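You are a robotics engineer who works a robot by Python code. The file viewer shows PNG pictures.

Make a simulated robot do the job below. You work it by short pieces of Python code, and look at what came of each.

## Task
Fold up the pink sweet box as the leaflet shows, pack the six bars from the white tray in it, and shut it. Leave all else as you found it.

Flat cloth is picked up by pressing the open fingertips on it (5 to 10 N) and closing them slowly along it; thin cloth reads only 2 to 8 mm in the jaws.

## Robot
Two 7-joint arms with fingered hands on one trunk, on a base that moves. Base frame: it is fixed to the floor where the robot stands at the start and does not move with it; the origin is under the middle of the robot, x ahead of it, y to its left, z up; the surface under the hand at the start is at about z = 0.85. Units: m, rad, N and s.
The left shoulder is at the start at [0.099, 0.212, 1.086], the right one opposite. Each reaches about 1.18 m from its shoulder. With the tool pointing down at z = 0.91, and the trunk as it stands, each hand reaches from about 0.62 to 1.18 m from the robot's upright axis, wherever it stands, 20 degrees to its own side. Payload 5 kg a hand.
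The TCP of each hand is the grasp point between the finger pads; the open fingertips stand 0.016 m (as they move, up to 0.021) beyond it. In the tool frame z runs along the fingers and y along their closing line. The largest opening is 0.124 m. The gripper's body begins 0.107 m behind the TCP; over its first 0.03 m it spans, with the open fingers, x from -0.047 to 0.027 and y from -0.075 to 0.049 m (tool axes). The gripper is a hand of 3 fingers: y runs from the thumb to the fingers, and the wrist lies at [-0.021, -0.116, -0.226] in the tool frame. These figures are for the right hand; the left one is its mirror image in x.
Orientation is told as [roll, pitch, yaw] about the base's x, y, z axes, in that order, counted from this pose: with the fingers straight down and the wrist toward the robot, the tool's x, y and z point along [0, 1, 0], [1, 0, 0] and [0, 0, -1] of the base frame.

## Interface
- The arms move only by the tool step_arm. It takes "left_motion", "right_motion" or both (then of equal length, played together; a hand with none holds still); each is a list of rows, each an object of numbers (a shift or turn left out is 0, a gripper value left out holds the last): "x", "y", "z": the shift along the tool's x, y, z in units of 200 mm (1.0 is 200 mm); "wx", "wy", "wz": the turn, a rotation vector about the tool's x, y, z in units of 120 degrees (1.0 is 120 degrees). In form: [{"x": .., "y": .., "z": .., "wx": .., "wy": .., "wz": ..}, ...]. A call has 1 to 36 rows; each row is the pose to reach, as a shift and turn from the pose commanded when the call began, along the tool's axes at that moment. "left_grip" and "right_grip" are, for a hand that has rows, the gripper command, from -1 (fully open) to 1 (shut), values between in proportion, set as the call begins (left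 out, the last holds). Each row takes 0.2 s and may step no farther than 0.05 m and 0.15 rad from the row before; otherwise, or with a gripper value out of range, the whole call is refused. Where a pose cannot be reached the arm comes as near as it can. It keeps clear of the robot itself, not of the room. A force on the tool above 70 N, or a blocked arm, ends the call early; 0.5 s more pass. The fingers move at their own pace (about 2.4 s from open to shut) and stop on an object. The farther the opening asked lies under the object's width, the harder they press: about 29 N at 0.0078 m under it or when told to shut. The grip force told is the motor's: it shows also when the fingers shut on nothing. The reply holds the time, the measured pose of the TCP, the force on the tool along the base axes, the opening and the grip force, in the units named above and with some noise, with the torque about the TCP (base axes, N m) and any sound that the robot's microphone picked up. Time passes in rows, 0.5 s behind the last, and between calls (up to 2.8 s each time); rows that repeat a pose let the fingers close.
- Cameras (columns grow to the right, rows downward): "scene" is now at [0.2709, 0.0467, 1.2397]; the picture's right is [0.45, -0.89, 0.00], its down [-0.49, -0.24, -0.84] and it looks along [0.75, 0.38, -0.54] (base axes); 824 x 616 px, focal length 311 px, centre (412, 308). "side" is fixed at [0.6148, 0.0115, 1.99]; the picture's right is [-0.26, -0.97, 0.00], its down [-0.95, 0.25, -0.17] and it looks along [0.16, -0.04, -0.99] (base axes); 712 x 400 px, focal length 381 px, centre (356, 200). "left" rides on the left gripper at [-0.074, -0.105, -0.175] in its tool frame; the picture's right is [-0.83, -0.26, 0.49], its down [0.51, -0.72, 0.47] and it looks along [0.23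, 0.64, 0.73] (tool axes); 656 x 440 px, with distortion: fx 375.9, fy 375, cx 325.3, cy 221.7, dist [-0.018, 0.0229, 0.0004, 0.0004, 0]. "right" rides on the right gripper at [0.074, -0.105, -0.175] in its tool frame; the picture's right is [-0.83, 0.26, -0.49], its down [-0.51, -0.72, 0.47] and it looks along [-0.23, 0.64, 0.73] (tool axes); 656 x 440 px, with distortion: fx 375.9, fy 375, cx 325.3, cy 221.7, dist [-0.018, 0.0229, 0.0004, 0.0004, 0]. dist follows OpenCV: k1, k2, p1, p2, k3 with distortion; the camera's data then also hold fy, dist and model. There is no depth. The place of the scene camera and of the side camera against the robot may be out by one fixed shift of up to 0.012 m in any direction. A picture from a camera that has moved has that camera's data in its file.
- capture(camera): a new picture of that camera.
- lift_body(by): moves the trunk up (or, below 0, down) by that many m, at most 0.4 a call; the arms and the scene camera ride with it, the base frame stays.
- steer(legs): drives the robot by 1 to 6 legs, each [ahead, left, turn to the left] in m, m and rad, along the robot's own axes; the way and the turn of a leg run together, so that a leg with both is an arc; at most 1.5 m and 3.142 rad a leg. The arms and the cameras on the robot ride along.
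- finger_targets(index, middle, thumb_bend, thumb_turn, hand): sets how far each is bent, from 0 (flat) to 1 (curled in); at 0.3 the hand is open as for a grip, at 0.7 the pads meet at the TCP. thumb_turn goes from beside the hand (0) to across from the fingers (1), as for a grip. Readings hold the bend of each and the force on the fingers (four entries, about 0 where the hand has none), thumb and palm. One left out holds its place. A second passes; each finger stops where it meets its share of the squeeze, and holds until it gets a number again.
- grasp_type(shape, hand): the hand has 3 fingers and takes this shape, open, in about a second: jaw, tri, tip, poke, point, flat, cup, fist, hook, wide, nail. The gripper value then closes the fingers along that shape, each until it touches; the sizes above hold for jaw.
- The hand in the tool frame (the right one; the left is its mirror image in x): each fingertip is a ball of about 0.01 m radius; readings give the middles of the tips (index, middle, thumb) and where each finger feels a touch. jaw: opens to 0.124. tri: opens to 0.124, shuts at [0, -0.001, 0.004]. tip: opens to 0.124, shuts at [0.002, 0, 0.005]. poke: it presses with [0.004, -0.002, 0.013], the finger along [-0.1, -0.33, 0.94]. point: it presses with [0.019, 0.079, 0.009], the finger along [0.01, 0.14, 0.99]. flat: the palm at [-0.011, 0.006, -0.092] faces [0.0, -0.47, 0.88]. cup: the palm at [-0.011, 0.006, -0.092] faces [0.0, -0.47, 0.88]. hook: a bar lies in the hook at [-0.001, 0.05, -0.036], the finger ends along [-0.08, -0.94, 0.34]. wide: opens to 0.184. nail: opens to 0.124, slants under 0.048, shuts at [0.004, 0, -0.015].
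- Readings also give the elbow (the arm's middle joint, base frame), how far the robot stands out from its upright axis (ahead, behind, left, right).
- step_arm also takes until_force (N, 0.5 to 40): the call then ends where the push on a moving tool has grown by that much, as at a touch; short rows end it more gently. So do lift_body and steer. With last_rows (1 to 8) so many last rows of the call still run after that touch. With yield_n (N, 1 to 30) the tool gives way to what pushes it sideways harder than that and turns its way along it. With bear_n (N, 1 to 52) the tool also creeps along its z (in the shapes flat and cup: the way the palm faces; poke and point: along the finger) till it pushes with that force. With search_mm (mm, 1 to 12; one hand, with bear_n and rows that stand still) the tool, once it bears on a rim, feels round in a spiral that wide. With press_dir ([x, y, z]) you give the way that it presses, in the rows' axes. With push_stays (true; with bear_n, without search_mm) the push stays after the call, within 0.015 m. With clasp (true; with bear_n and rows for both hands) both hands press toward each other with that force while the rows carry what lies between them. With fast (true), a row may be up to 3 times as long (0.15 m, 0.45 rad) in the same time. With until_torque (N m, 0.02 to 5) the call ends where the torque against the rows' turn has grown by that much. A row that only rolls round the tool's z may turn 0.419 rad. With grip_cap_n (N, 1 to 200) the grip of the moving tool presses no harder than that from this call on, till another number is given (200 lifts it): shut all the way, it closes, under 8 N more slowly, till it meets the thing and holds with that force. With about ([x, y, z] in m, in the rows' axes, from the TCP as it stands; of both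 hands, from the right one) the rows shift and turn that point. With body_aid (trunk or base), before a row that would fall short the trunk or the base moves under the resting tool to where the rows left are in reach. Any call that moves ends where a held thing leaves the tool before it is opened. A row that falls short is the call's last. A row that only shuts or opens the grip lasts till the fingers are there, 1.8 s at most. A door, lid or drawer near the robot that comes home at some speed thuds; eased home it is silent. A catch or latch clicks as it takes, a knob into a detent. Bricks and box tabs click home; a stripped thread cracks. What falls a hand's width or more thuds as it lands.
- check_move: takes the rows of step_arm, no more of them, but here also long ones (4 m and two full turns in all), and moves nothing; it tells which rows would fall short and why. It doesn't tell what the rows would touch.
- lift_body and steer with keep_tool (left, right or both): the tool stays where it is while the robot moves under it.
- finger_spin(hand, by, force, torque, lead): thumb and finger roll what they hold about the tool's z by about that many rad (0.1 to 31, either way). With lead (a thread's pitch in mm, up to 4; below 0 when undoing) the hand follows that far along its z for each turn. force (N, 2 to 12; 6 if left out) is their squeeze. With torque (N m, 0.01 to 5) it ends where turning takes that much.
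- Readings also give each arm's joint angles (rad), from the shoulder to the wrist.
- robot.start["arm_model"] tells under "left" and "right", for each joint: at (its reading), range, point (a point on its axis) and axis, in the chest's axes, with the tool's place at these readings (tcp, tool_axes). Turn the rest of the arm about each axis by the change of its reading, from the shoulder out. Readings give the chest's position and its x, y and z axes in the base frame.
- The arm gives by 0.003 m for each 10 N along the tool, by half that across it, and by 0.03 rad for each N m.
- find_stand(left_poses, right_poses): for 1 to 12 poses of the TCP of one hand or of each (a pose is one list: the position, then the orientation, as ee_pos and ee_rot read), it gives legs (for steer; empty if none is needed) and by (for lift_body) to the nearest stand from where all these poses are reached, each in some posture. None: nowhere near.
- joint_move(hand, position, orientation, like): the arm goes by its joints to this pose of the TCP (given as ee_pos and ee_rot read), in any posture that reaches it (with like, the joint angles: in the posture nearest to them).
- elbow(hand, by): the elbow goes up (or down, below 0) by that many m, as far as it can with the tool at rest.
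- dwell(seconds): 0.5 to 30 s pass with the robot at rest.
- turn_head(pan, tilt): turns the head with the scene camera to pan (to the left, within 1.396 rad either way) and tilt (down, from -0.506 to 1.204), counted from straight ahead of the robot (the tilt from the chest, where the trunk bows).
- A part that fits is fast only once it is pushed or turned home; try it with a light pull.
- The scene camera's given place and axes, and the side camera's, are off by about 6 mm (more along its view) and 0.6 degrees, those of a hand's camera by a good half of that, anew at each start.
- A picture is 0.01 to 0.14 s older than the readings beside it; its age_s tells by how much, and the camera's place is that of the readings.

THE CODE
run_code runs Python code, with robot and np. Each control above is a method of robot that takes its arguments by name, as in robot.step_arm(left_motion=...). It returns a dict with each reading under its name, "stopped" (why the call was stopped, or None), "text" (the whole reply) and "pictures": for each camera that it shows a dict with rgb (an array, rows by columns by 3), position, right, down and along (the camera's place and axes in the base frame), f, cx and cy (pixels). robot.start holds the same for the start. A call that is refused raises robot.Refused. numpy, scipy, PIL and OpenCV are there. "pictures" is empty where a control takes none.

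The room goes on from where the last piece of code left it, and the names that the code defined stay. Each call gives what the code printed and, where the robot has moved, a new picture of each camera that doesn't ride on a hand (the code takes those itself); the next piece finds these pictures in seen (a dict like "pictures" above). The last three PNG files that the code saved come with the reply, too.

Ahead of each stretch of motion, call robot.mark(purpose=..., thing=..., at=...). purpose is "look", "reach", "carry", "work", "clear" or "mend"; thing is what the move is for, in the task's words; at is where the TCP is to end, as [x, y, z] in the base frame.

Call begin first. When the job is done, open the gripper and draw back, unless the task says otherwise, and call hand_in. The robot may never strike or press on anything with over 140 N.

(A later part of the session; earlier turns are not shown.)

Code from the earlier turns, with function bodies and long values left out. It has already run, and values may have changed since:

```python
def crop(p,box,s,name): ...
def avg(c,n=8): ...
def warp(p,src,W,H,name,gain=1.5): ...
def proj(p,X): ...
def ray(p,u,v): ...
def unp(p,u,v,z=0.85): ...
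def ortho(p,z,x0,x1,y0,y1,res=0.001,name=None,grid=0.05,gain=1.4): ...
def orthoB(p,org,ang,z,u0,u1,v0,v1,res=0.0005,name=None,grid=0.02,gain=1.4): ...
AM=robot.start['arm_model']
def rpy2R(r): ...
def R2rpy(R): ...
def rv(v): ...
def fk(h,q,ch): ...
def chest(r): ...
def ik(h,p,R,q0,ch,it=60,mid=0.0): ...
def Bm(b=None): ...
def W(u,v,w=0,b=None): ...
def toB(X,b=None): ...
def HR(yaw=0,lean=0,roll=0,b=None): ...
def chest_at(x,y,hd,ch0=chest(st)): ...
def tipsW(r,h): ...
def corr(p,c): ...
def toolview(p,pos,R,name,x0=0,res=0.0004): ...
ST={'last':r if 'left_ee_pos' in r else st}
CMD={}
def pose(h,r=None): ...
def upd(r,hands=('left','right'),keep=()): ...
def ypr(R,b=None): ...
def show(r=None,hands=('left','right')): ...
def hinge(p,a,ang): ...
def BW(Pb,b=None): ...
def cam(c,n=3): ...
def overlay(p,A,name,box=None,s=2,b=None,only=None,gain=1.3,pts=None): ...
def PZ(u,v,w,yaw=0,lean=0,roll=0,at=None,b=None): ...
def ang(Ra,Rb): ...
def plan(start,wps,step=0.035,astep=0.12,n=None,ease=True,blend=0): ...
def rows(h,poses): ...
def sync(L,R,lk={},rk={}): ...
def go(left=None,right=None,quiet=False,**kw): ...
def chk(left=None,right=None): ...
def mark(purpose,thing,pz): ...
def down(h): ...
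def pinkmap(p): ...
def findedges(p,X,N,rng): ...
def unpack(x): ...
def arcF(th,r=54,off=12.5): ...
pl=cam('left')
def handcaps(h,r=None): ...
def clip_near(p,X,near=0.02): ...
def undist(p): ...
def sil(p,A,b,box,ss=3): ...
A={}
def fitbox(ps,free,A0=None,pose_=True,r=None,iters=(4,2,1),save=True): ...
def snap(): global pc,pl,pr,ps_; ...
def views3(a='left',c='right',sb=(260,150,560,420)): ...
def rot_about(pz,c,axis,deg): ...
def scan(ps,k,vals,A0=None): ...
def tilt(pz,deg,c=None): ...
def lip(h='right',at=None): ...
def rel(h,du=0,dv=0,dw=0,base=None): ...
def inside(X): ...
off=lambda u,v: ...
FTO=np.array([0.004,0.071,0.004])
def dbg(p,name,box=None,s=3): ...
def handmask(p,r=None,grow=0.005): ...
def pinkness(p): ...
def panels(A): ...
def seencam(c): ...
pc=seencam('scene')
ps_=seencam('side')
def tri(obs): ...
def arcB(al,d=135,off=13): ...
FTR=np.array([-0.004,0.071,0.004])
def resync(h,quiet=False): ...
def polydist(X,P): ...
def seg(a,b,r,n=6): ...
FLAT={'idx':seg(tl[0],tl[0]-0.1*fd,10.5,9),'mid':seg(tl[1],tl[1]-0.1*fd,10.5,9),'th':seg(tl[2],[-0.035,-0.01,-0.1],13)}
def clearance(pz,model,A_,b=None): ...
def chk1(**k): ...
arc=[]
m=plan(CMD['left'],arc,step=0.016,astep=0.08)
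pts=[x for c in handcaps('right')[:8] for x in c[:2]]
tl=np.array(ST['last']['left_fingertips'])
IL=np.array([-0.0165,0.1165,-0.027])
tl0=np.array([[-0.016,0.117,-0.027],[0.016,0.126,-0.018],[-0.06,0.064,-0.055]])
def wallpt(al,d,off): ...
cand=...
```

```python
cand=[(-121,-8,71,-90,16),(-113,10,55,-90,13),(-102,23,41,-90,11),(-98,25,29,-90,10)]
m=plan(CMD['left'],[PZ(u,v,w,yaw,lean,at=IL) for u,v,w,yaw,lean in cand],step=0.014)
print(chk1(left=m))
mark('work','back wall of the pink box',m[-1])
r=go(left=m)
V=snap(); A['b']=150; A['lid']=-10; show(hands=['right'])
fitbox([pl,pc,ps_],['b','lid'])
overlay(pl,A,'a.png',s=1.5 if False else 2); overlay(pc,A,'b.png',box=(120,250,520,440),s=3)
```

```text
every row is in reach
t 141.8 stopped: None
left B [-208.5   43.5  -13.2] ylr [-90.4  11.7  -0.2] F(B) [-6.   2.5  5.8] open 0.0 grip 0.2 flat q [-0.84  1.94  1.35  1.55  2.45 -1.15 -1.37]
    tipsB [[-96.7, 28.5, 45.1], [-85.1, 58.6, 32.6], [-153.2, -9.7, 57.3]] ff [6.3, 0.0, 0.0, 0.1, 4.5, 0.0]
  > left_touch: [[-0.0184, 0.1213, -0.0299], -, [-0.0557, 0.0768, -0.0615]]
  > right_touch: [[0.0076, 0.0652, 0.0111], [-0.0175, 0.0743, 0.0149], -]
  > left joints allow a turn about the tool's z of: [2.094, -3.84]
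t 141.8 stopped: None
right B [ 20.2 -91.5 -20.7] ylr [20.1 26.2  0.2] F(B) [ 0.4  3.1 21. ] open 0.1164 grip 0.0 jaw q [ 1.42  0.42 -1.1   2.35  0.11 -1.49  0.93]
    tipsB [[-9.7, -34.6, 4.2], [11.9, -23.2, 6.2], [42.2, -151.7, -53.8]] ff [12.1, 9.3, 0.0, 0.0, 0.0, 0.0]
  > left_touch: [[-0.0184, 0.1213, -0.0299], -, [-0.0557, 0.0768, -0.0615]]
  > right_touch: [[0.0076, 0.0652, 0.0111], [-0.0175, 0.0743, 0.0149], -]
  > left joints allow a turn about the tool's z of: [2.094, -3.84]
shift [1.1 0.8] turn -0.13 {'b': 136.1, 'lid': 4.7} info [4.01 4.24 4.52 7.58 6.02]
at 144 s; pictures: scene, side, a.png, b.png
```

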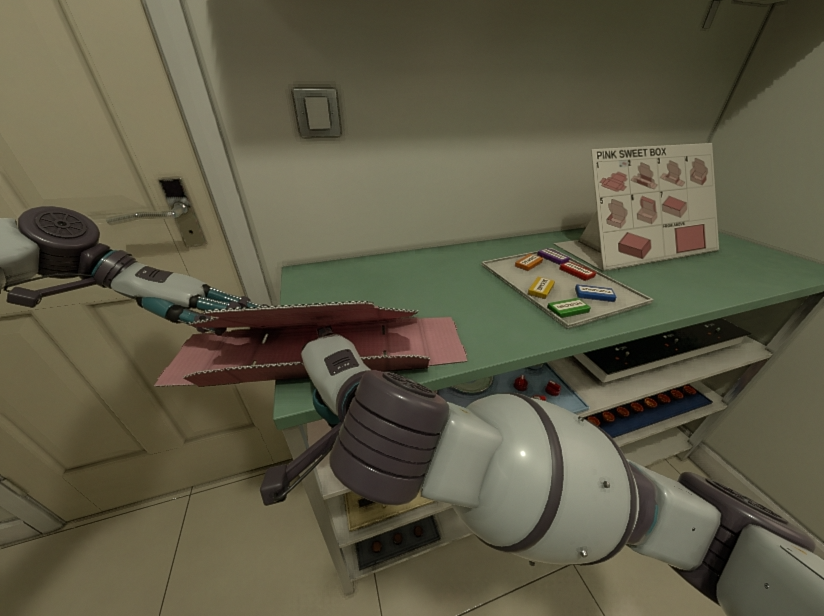

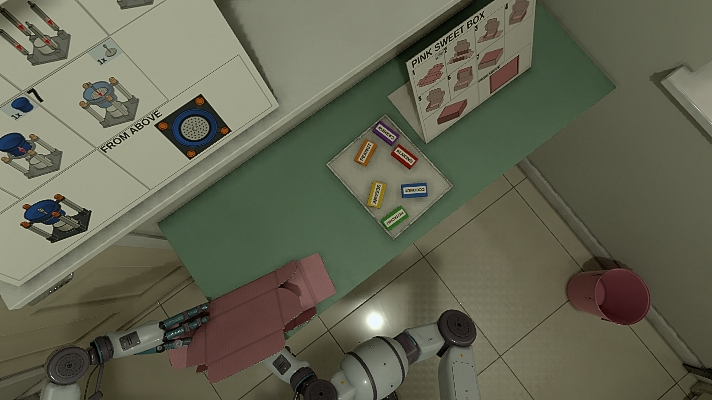

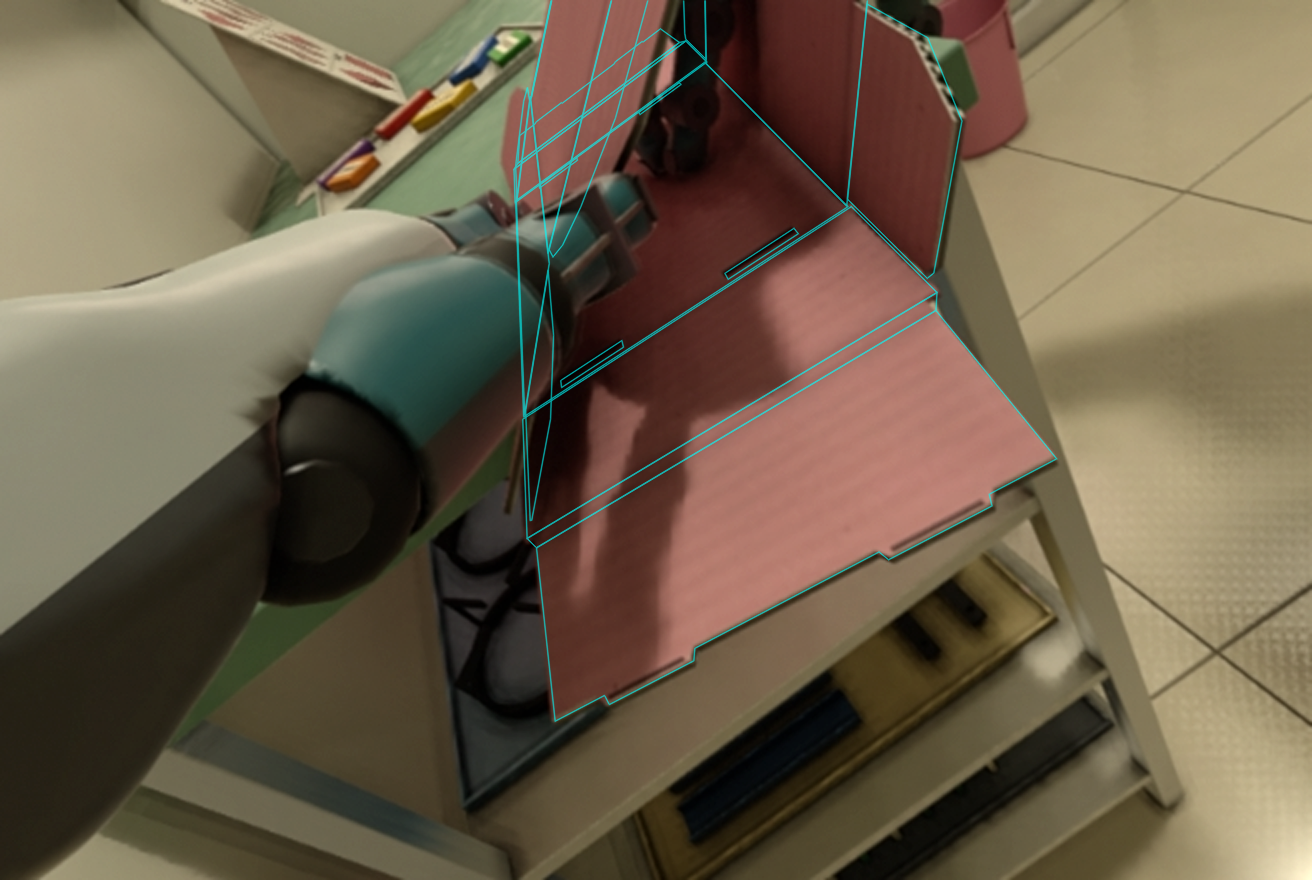

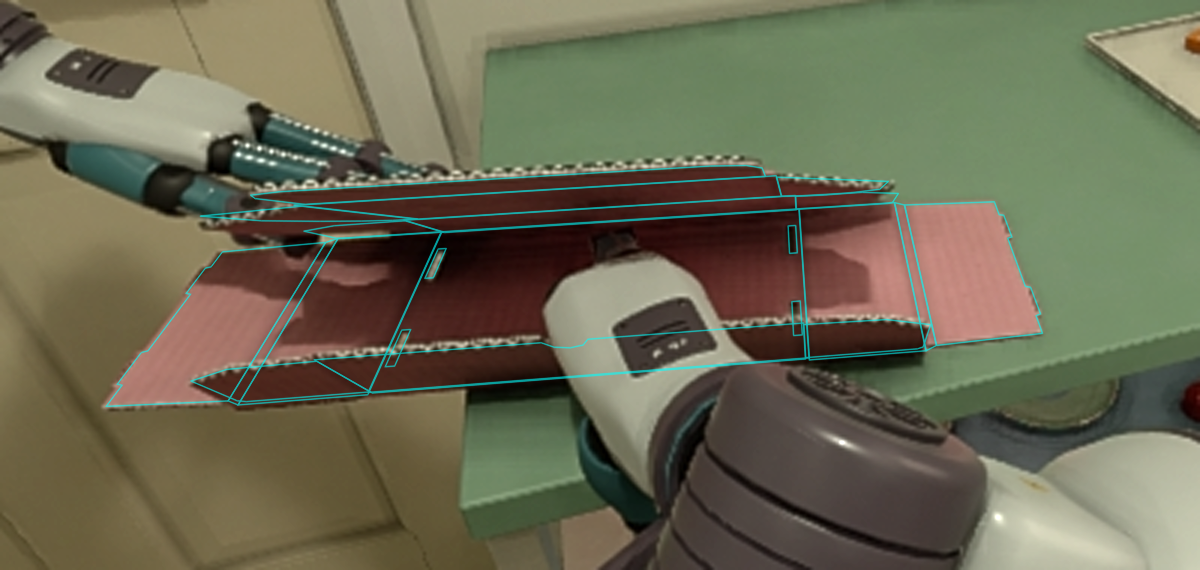

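```python
m=plan(CMD['left'],[PZ(-105,23,25,-90,9,at=IL),PZ(-105,17,10,-90,7,at=IL)],step=0.008)
print(chk1(left=m))
mark('work','back wall of the pink box',m[-1])
r=go(left=m)
V=snap(); A['b']=148; A['lid']=-8; show(hands=['right'])
fitbox([pl,pc,ps_],['b','lid'])
overlay(pl,A,'a.png',box=(150,0,560,380),s=2); overlay(pc,A,'b.png',box=(120,250,520,440),s=3)
```

```text
every row is in reach
t 147.3 stopped: None
left B [-214.1   35.5  -18.8] ylr [-88.9  10.6  -0.9] F(B) [ 0.4  6.6 18. ] open 0.0 grip 0.0 flat q [-0.84  1.93  1.33  1.57  2.42 -1.14 -1.34]
    tipsB [[-100.6, 22.7, 38.6], [-90.2, 54.1, 24.3], [-155.7, -13.2, 51.4]] ff [18.1, 0.0, 0.1, 0.0, 0.0, 0.0]
  > left_touch: [[-0.0186, 0.1215, -0.0311], -, -]
  > right_touch: [[0.0074, 0.0647, 0.0109], [-0.0168, 0.0742, 0.0148], -]
  > left joints allow a turn about the tool's z of: [2.094, -3.84]
t 147.3 stopped: None
right B [ 19.6 -92.5 -20.8] ylr [20.3 26.2  0.2] F(B) [-0.3  2.8 20.1] open 0.1164 grip 0.1 jaw q [ 1.42  0.42 -1.1   2.35  0.11 -1.49  0.93]
    tipsB [[-10.5, -36.4, 4.7], [9.9, -24.6, 7.0], [41.8, -152.6, -53.9]] ff [13.4, 8.4, 0.0, 0.0, 0.1, 0.0]
  > left_touch: [[-0.0186, 0.1215, -0.0311], -, -]
  > right_touch: [[0.0074, 0.0647, 0.0109], [-0.0168, 0.0742, 0.0148], -]
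  > left joints allow a turn about the tool's z of: [2.094, -3.84]
shift [-0.2 -1.3] turn 0.37 {'b': 144.7, 'lid': -0.8} info [3.98 4.15 4.35 2.88 1.68]
at 149 s; pictures: scene, side, a.png, b.png
```

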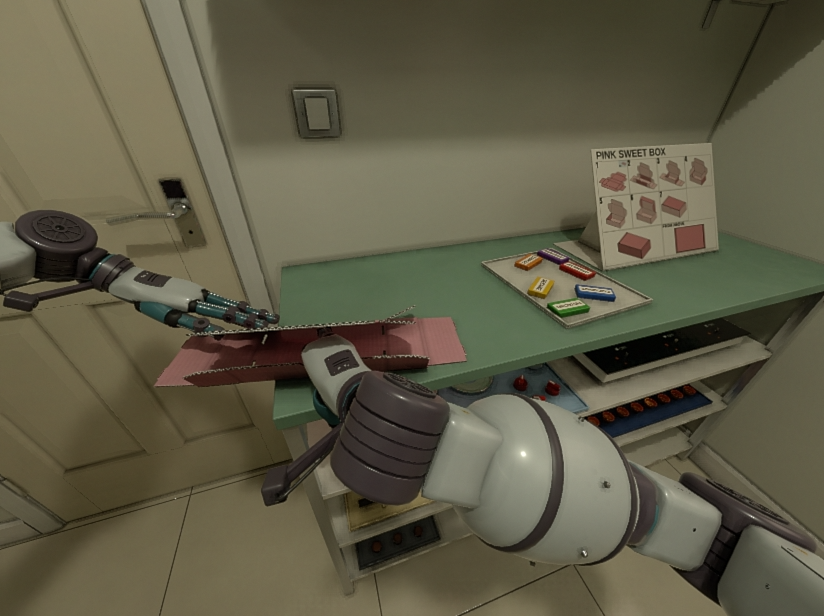

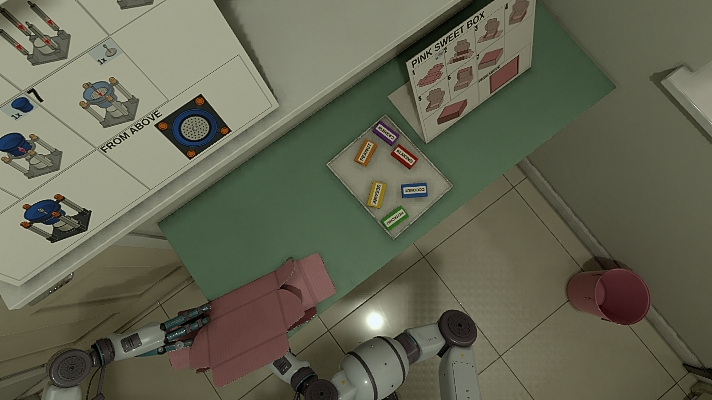

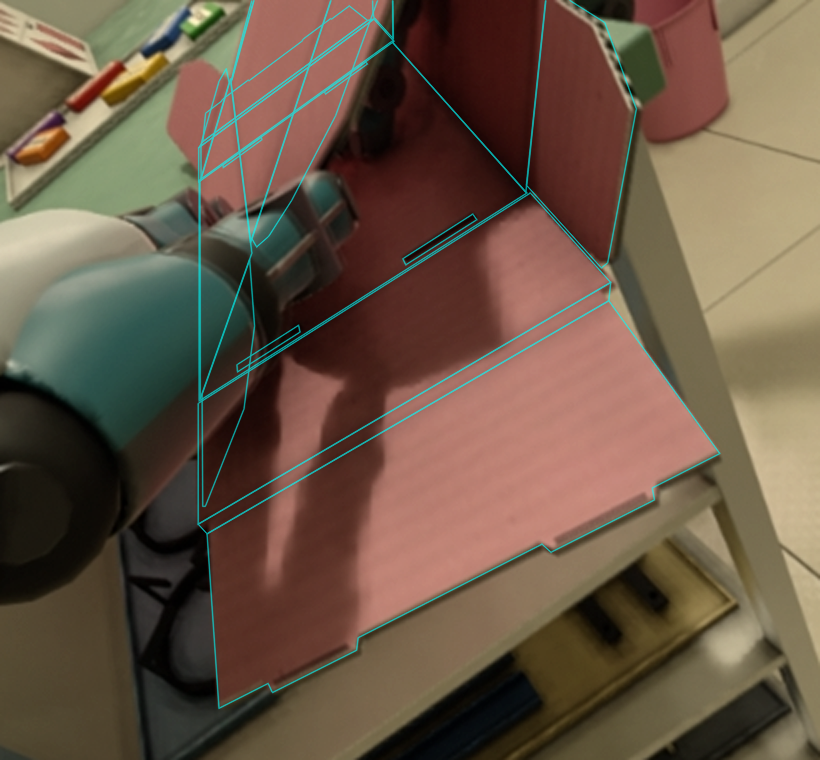

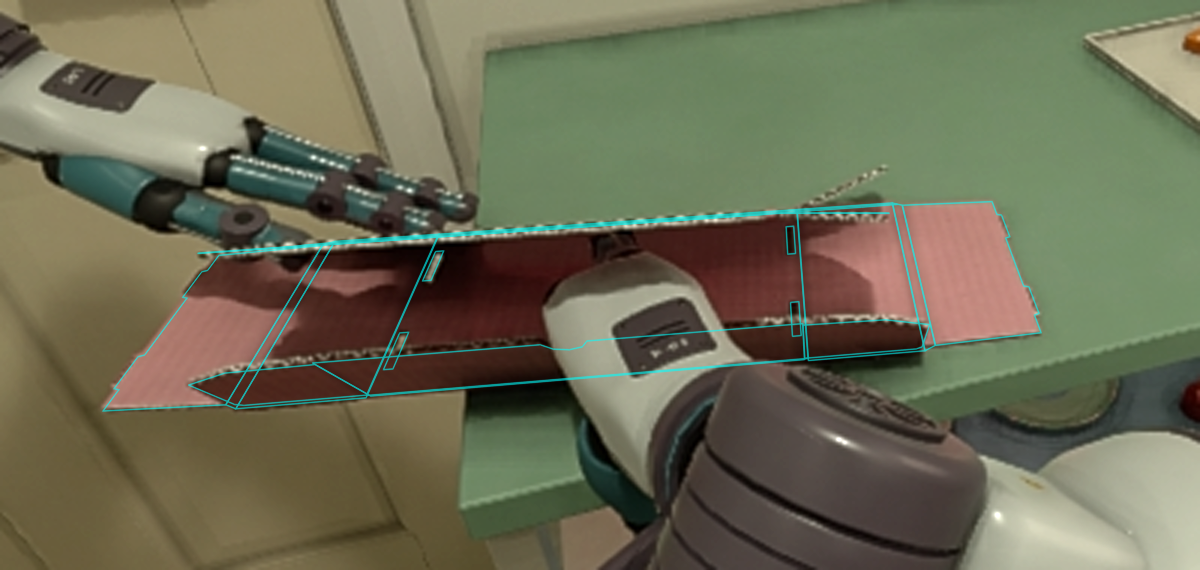

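```python
resync('left')
wp=[PZ(-111,29,42,-90,10,at=IL)]
for al,u,lean in [(120,-114,13),(98,-122,16),(78,-138,18),(64,-165,20)]:
    v,w=arcB(al,48,13); wp.append(PZ(u,v,w,-90,lean,at=IL))
wp.append(PZ(-196,92,40,-90,21,at=IL))
m=plan(CMD['left'],wp,step=0.018)
print(chk1(left=m))
mark('clear','back wall of the pink box',m[-1])
r=go(left=m)
V=snap(); A['b']=70; A['lid']=0; A['ebR']=-10; show(hands=['right'])
fitbox([pl,pc,ps_],['b','lid','ebR','ebL','dL'])
views3('left','side',sb=(120,150,520,440))
```

```text
left cmd [-217.6   37.3  -31.4] [-90.8   6.2  -0. ] meas [-213.6   38.2  -18.8] [-89.2  10.6  -0.9] res 0.0038
every row is in reach
t 155.3 stopped: None
left B [-295.5  107.8  -27.3] ylr [-89.8  21.3   0.1] F(B) [-0.3  0.7  0.4] open 0.0 grip 0.0 flat q [-0.98  2.03  1.42  1.14  2.67 -1.36 -1.65]
    tipsB [[-194.7, 91.7, 44.4], [-181.6, 124.0, 38.3], [-251.6, 57.2, 51.6]] ff [0.0, 0.2, 0.1, 0.0, 0.1, 0.0]
  > right_touch: [[0.0073, 0.0655, 0.0108], [-0.0162, 0.0743, 0.0153], -]
  > left joints allow a turn about the tool's z of: [1.571, -4.712]
t 155.3 stopped: None
right B [ 19.1 -91.4 -20.8] ylr [20.1 26.5  0.1] F(B) [-1.1  2.1 22.1] open 0.1164 grip 0.1 jaw q [ 1.42  0.42 -1.1   2.35  0.11 -1.48  0.93]
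    tipsB [[-10.1, -35.0, 5.3], [11.5, -23.6, 6.1], [41.1, -151.4, -54.2]] ff [12.1, 10.0, 0.0, 0.0, 0.0, 0.0]
  > right_touch: [[0.0073, 0.0655, 0.0108], [-0.0162, 0.0743, 0.0153], -]
  > left joints allow a turn about the tool's z of: [1.571, -4.712]
shift [-1.5 -0.3] turn 0.03 {'b': 87.6, 'lid': -4.6, 'ebR': -7.5, 'ebL': -3.6, 'dL': -3.1} info [2.96 3.52 3.58 5.57 3.71 0.44 0.59 1.29]
at 157 s; pictures: scene, side, a.png, c.png, b.png
```

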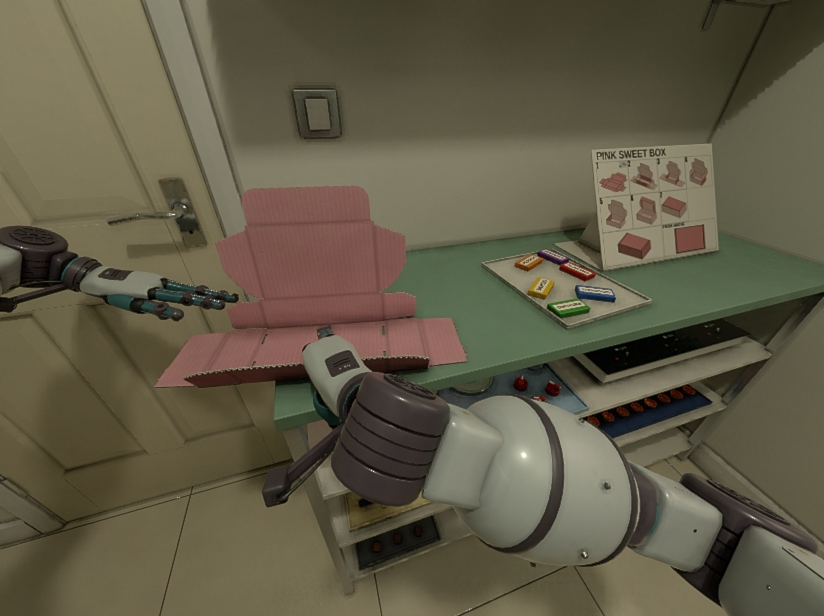

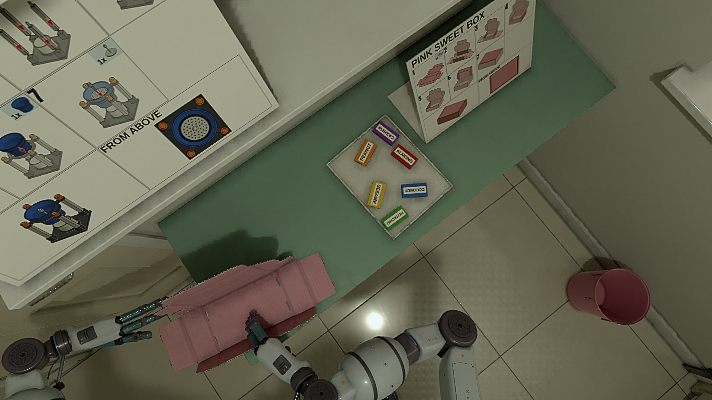

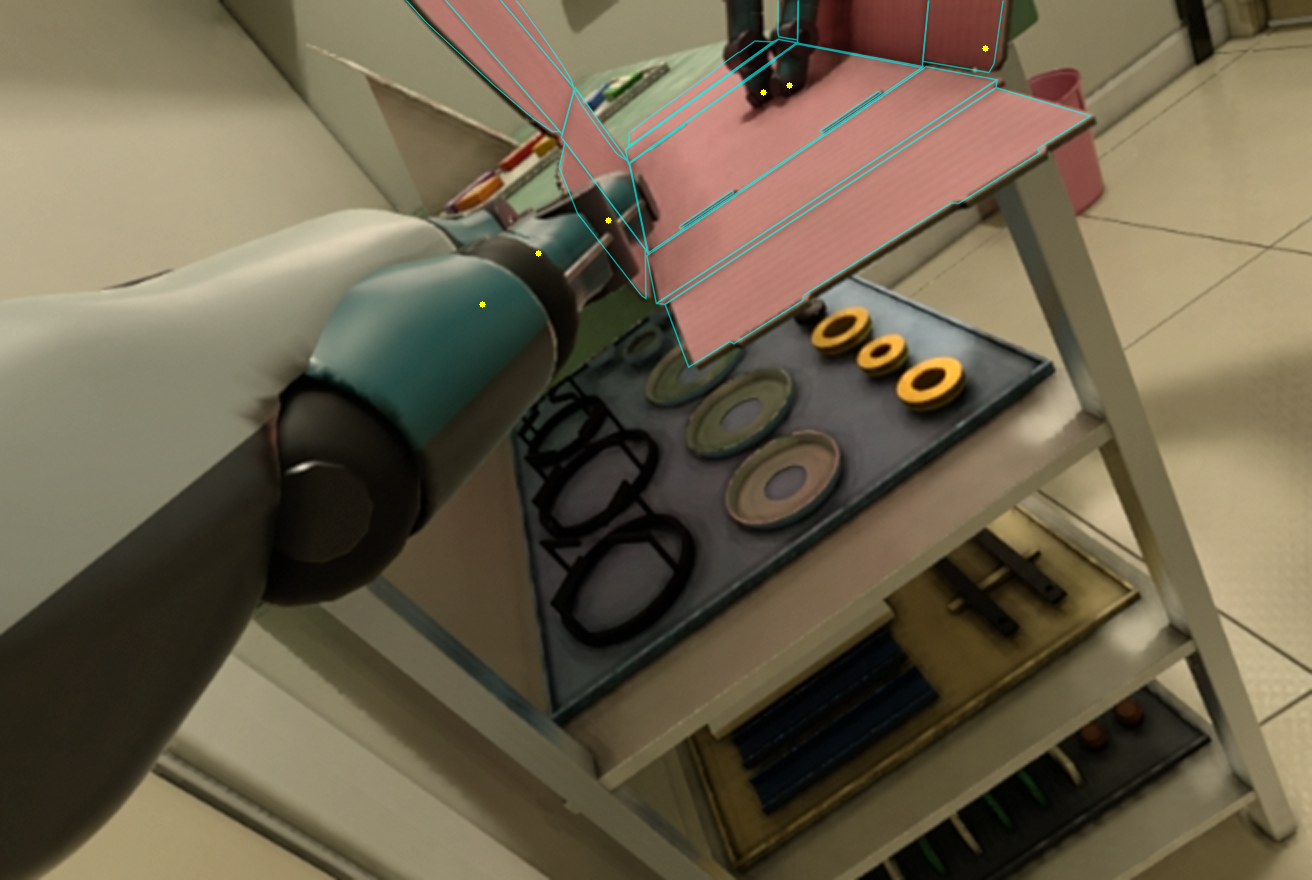

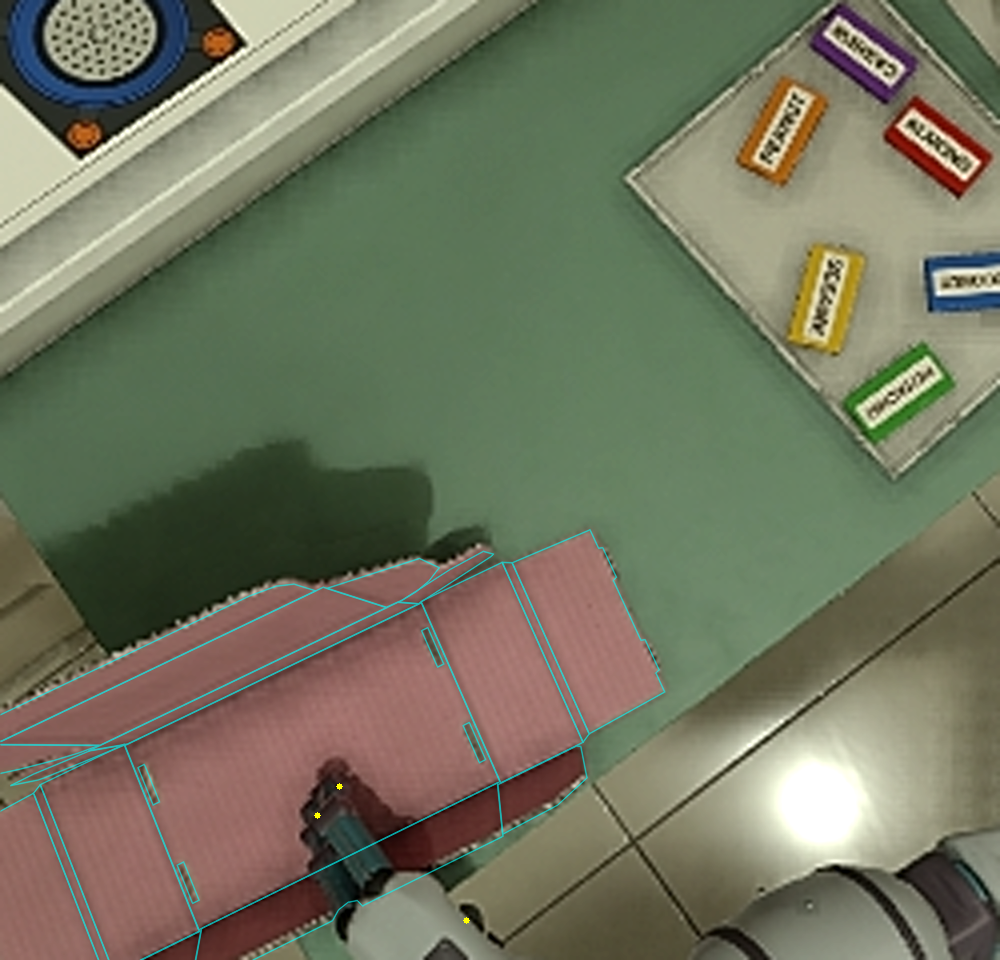

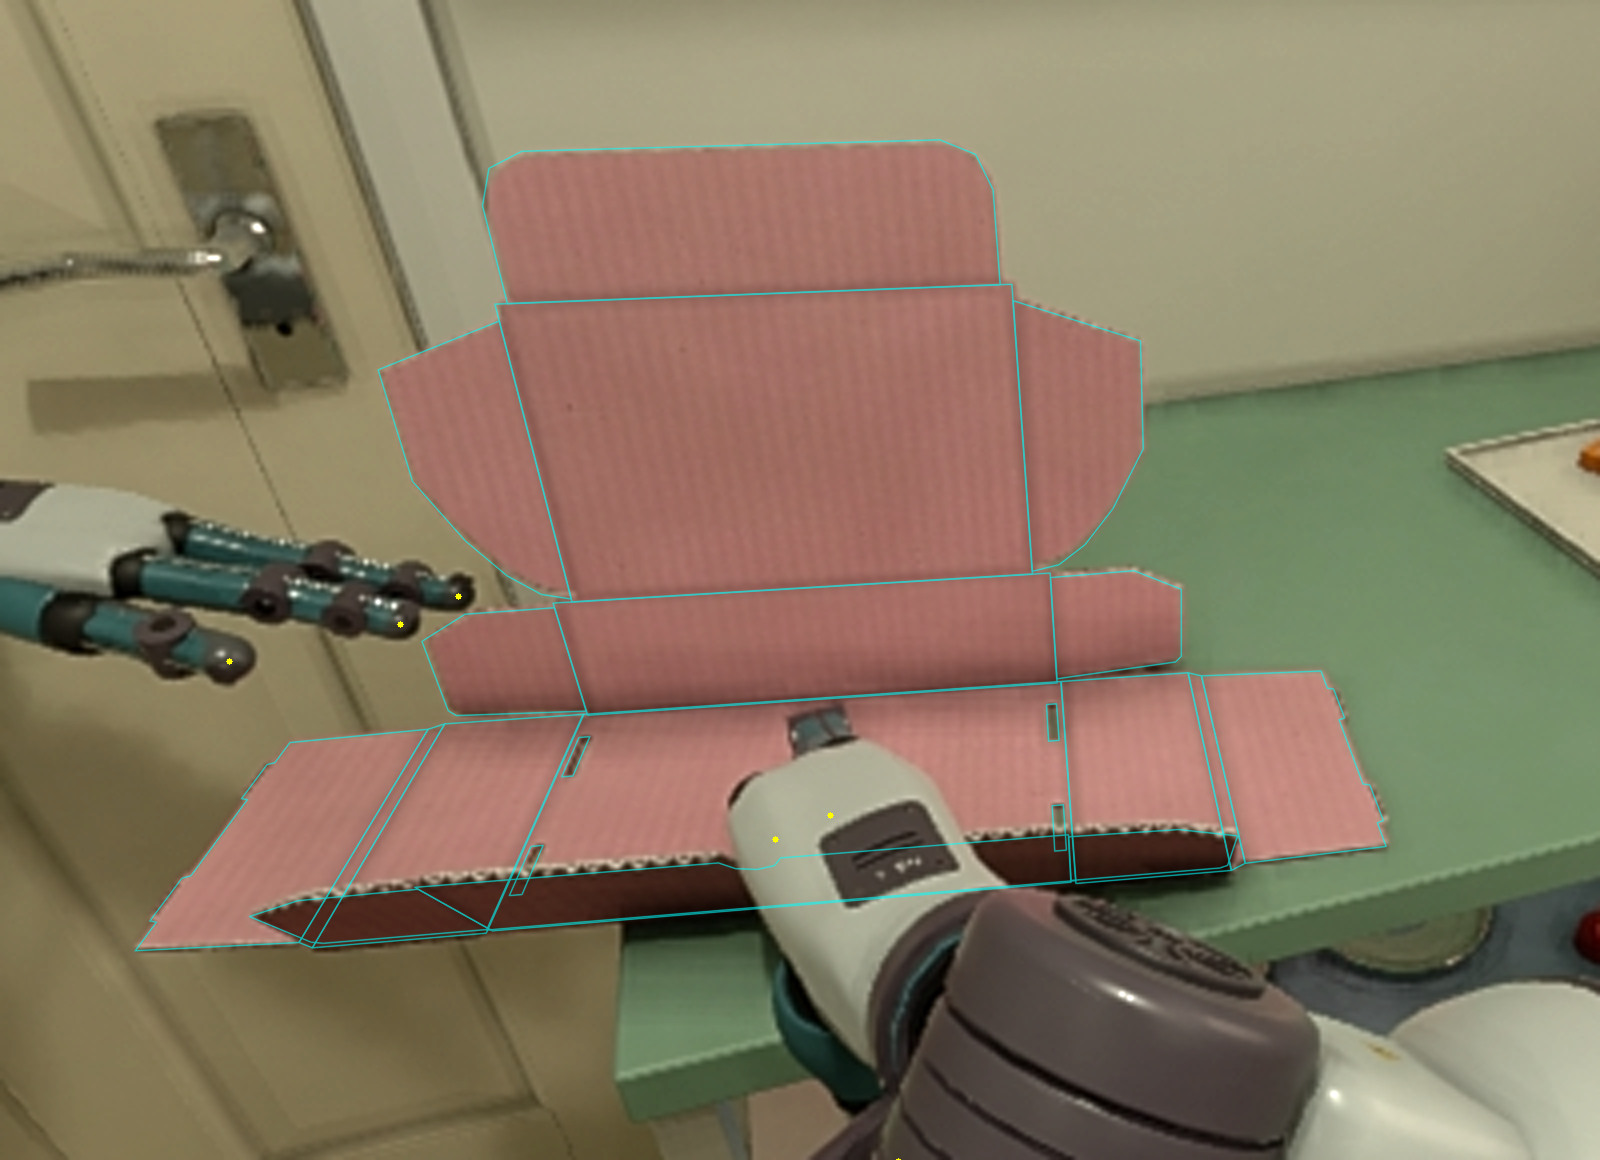

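```python
A.update(b=86,lid=-3,ebR=-10,ebL=-3,dL=0)
resync('right'); print(FTR,FTO, AM['right']['range'])
THR=np.array([0,-0.072,0.002])
for yaw in (10,20,30):
  for lean in (-8,-13):
    wp=[PZ(2,-28,20,20,22,at=FTR),PZ(8,-20,30,(20+yaw)/2,7,at=FTR),PZ(20,6,28,yaw,lean,at=FTR),PZ(22,10,9,yaw,lean,at=FTR)]
    print(yaw,lean,chk1(right=plan(CMD['right'],wp)),[toB(p+R@THR).round().tolist() for p,R in wp])
```

```text
right cmd [ 21.4 -91.3 -33.7] [20.4 23.3  0. ] meas [ 20.5 -91.1 -20.8] [20.1 26.5  0.1] res 0.0012
[-0.004  0.071  0.004] [0.004 0.071 0.004] [[-1.15192, 2.96706], [-0.40143, 2.56563], [-2.56563, 2.56563], [0.03491, 2.51327], [-2.86234, 2.86234], [-2.00713, 2.00713], [-3.00197, 3.00197]]
10 -8 every row is in reach [[44.0, -155.0, -32.0], [41.0, -158.0, 15.0], [41.0, -134.0, 50.0], [43.0, -130.0, 31.0]]
10 -13 every row is in reach [[44.0, -155.0, -32.0], [41.0, -158.0, 15.0], [40.0, -131.0, 62.0], [42.0, -127.0, 43.0]]
20 -8 every row is in reach [[44.0, -155.0, -32.0], [53.0, -155.0, 15.0], [65.0, -128.0, 50.0], [67.0, -124.0, 31.0]]
20 -13 every row is in reach [[44.0, -155.0, -32.0], [53.0, -155.0, 15.0], [64.0, -126.0, 62.0], [66.0, -122.0, 43.0]]
30 -8 every row is in reach [[44.0, -155.0, -32.0], [64.0, -151.0, 15.0], [87.0, -118.0, 50.0], [89.0, -114.0, 31.0]]
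30 -13 every row is in reach [[44.0, -155.0, -32.0], [64.0, -151.0, 15.0], [86.0, -116.0, 62.0], [88.0, -112.0, 43.0]]
at 160 s; pictures: scene, side
```

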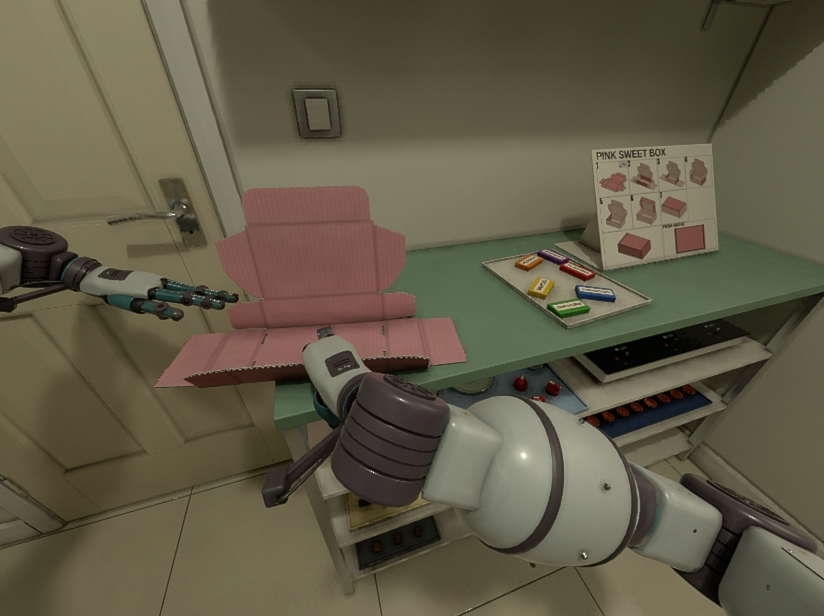

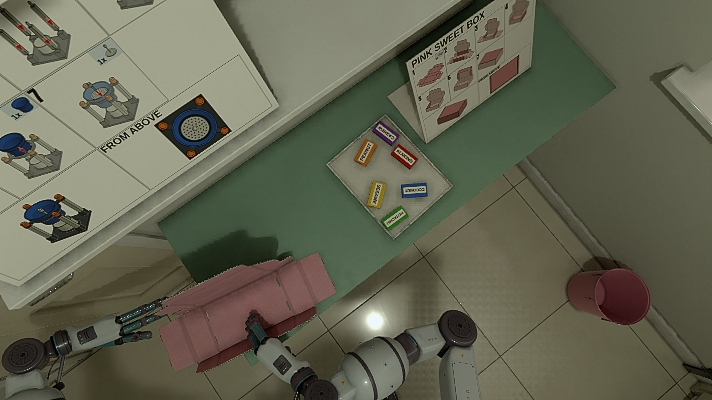

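```python
wp=[PZ(2,-28,20,20,22,at=FTR),PZ(8,-20,30,20,7,at=FTR),PZ(20,6,26,20,-10,at=FTR),PZ(22,10,9,20,-10,at=FTR)]
m=plan(CMD['right'],wp,step=0.025,astep=0.11,blend=1)
print(chk1(right=m))
mark('reach','base and front wall of the pink box',m[-1])
r=go(right=m)
V=snap()
fitbox([pl,pc,ps_],['f','b','lid','ebR'])
views3('left','right',sb=(120,150,520,440))
```

```text
every row is in reach
t 165.0 stopped: None
right B [ 42.7 -57.   28.2] ylr [ 19.8 -10.2   0.1] F(B) [ 0.6 -0.4  2.7] open 0.1182 grip 0.1 jaw q [ 1.82  0.33 -1.06  1.99  0.95 -1.78  0.92]
    tipsB [[10.2, 5.4, 11.6], [33.1, 12.5, 10.6], [67.3, -124.8, 39.8]] ff [0.0, 1.8, 0.1, 0.0, 1.6, 0.1]
  > right_touch: [-, [-0.0135, 0.0739, 0.0155], [0.0002, -0.0574, -0.0155]]
  > right joints allow a turn about the tool's z of: [2.618, -3.665]
shift [ 5.3 -9.5] turn 0.36 {'f': 64.3, 'b': 84.4, 'lid': -1.0, 'ebR': -6.8} info [2.58 3.71 3.59 0.53 5.25 3.57 0.46]
at 165 s; pictures: scene, side, a.png, c.png, b.png
```

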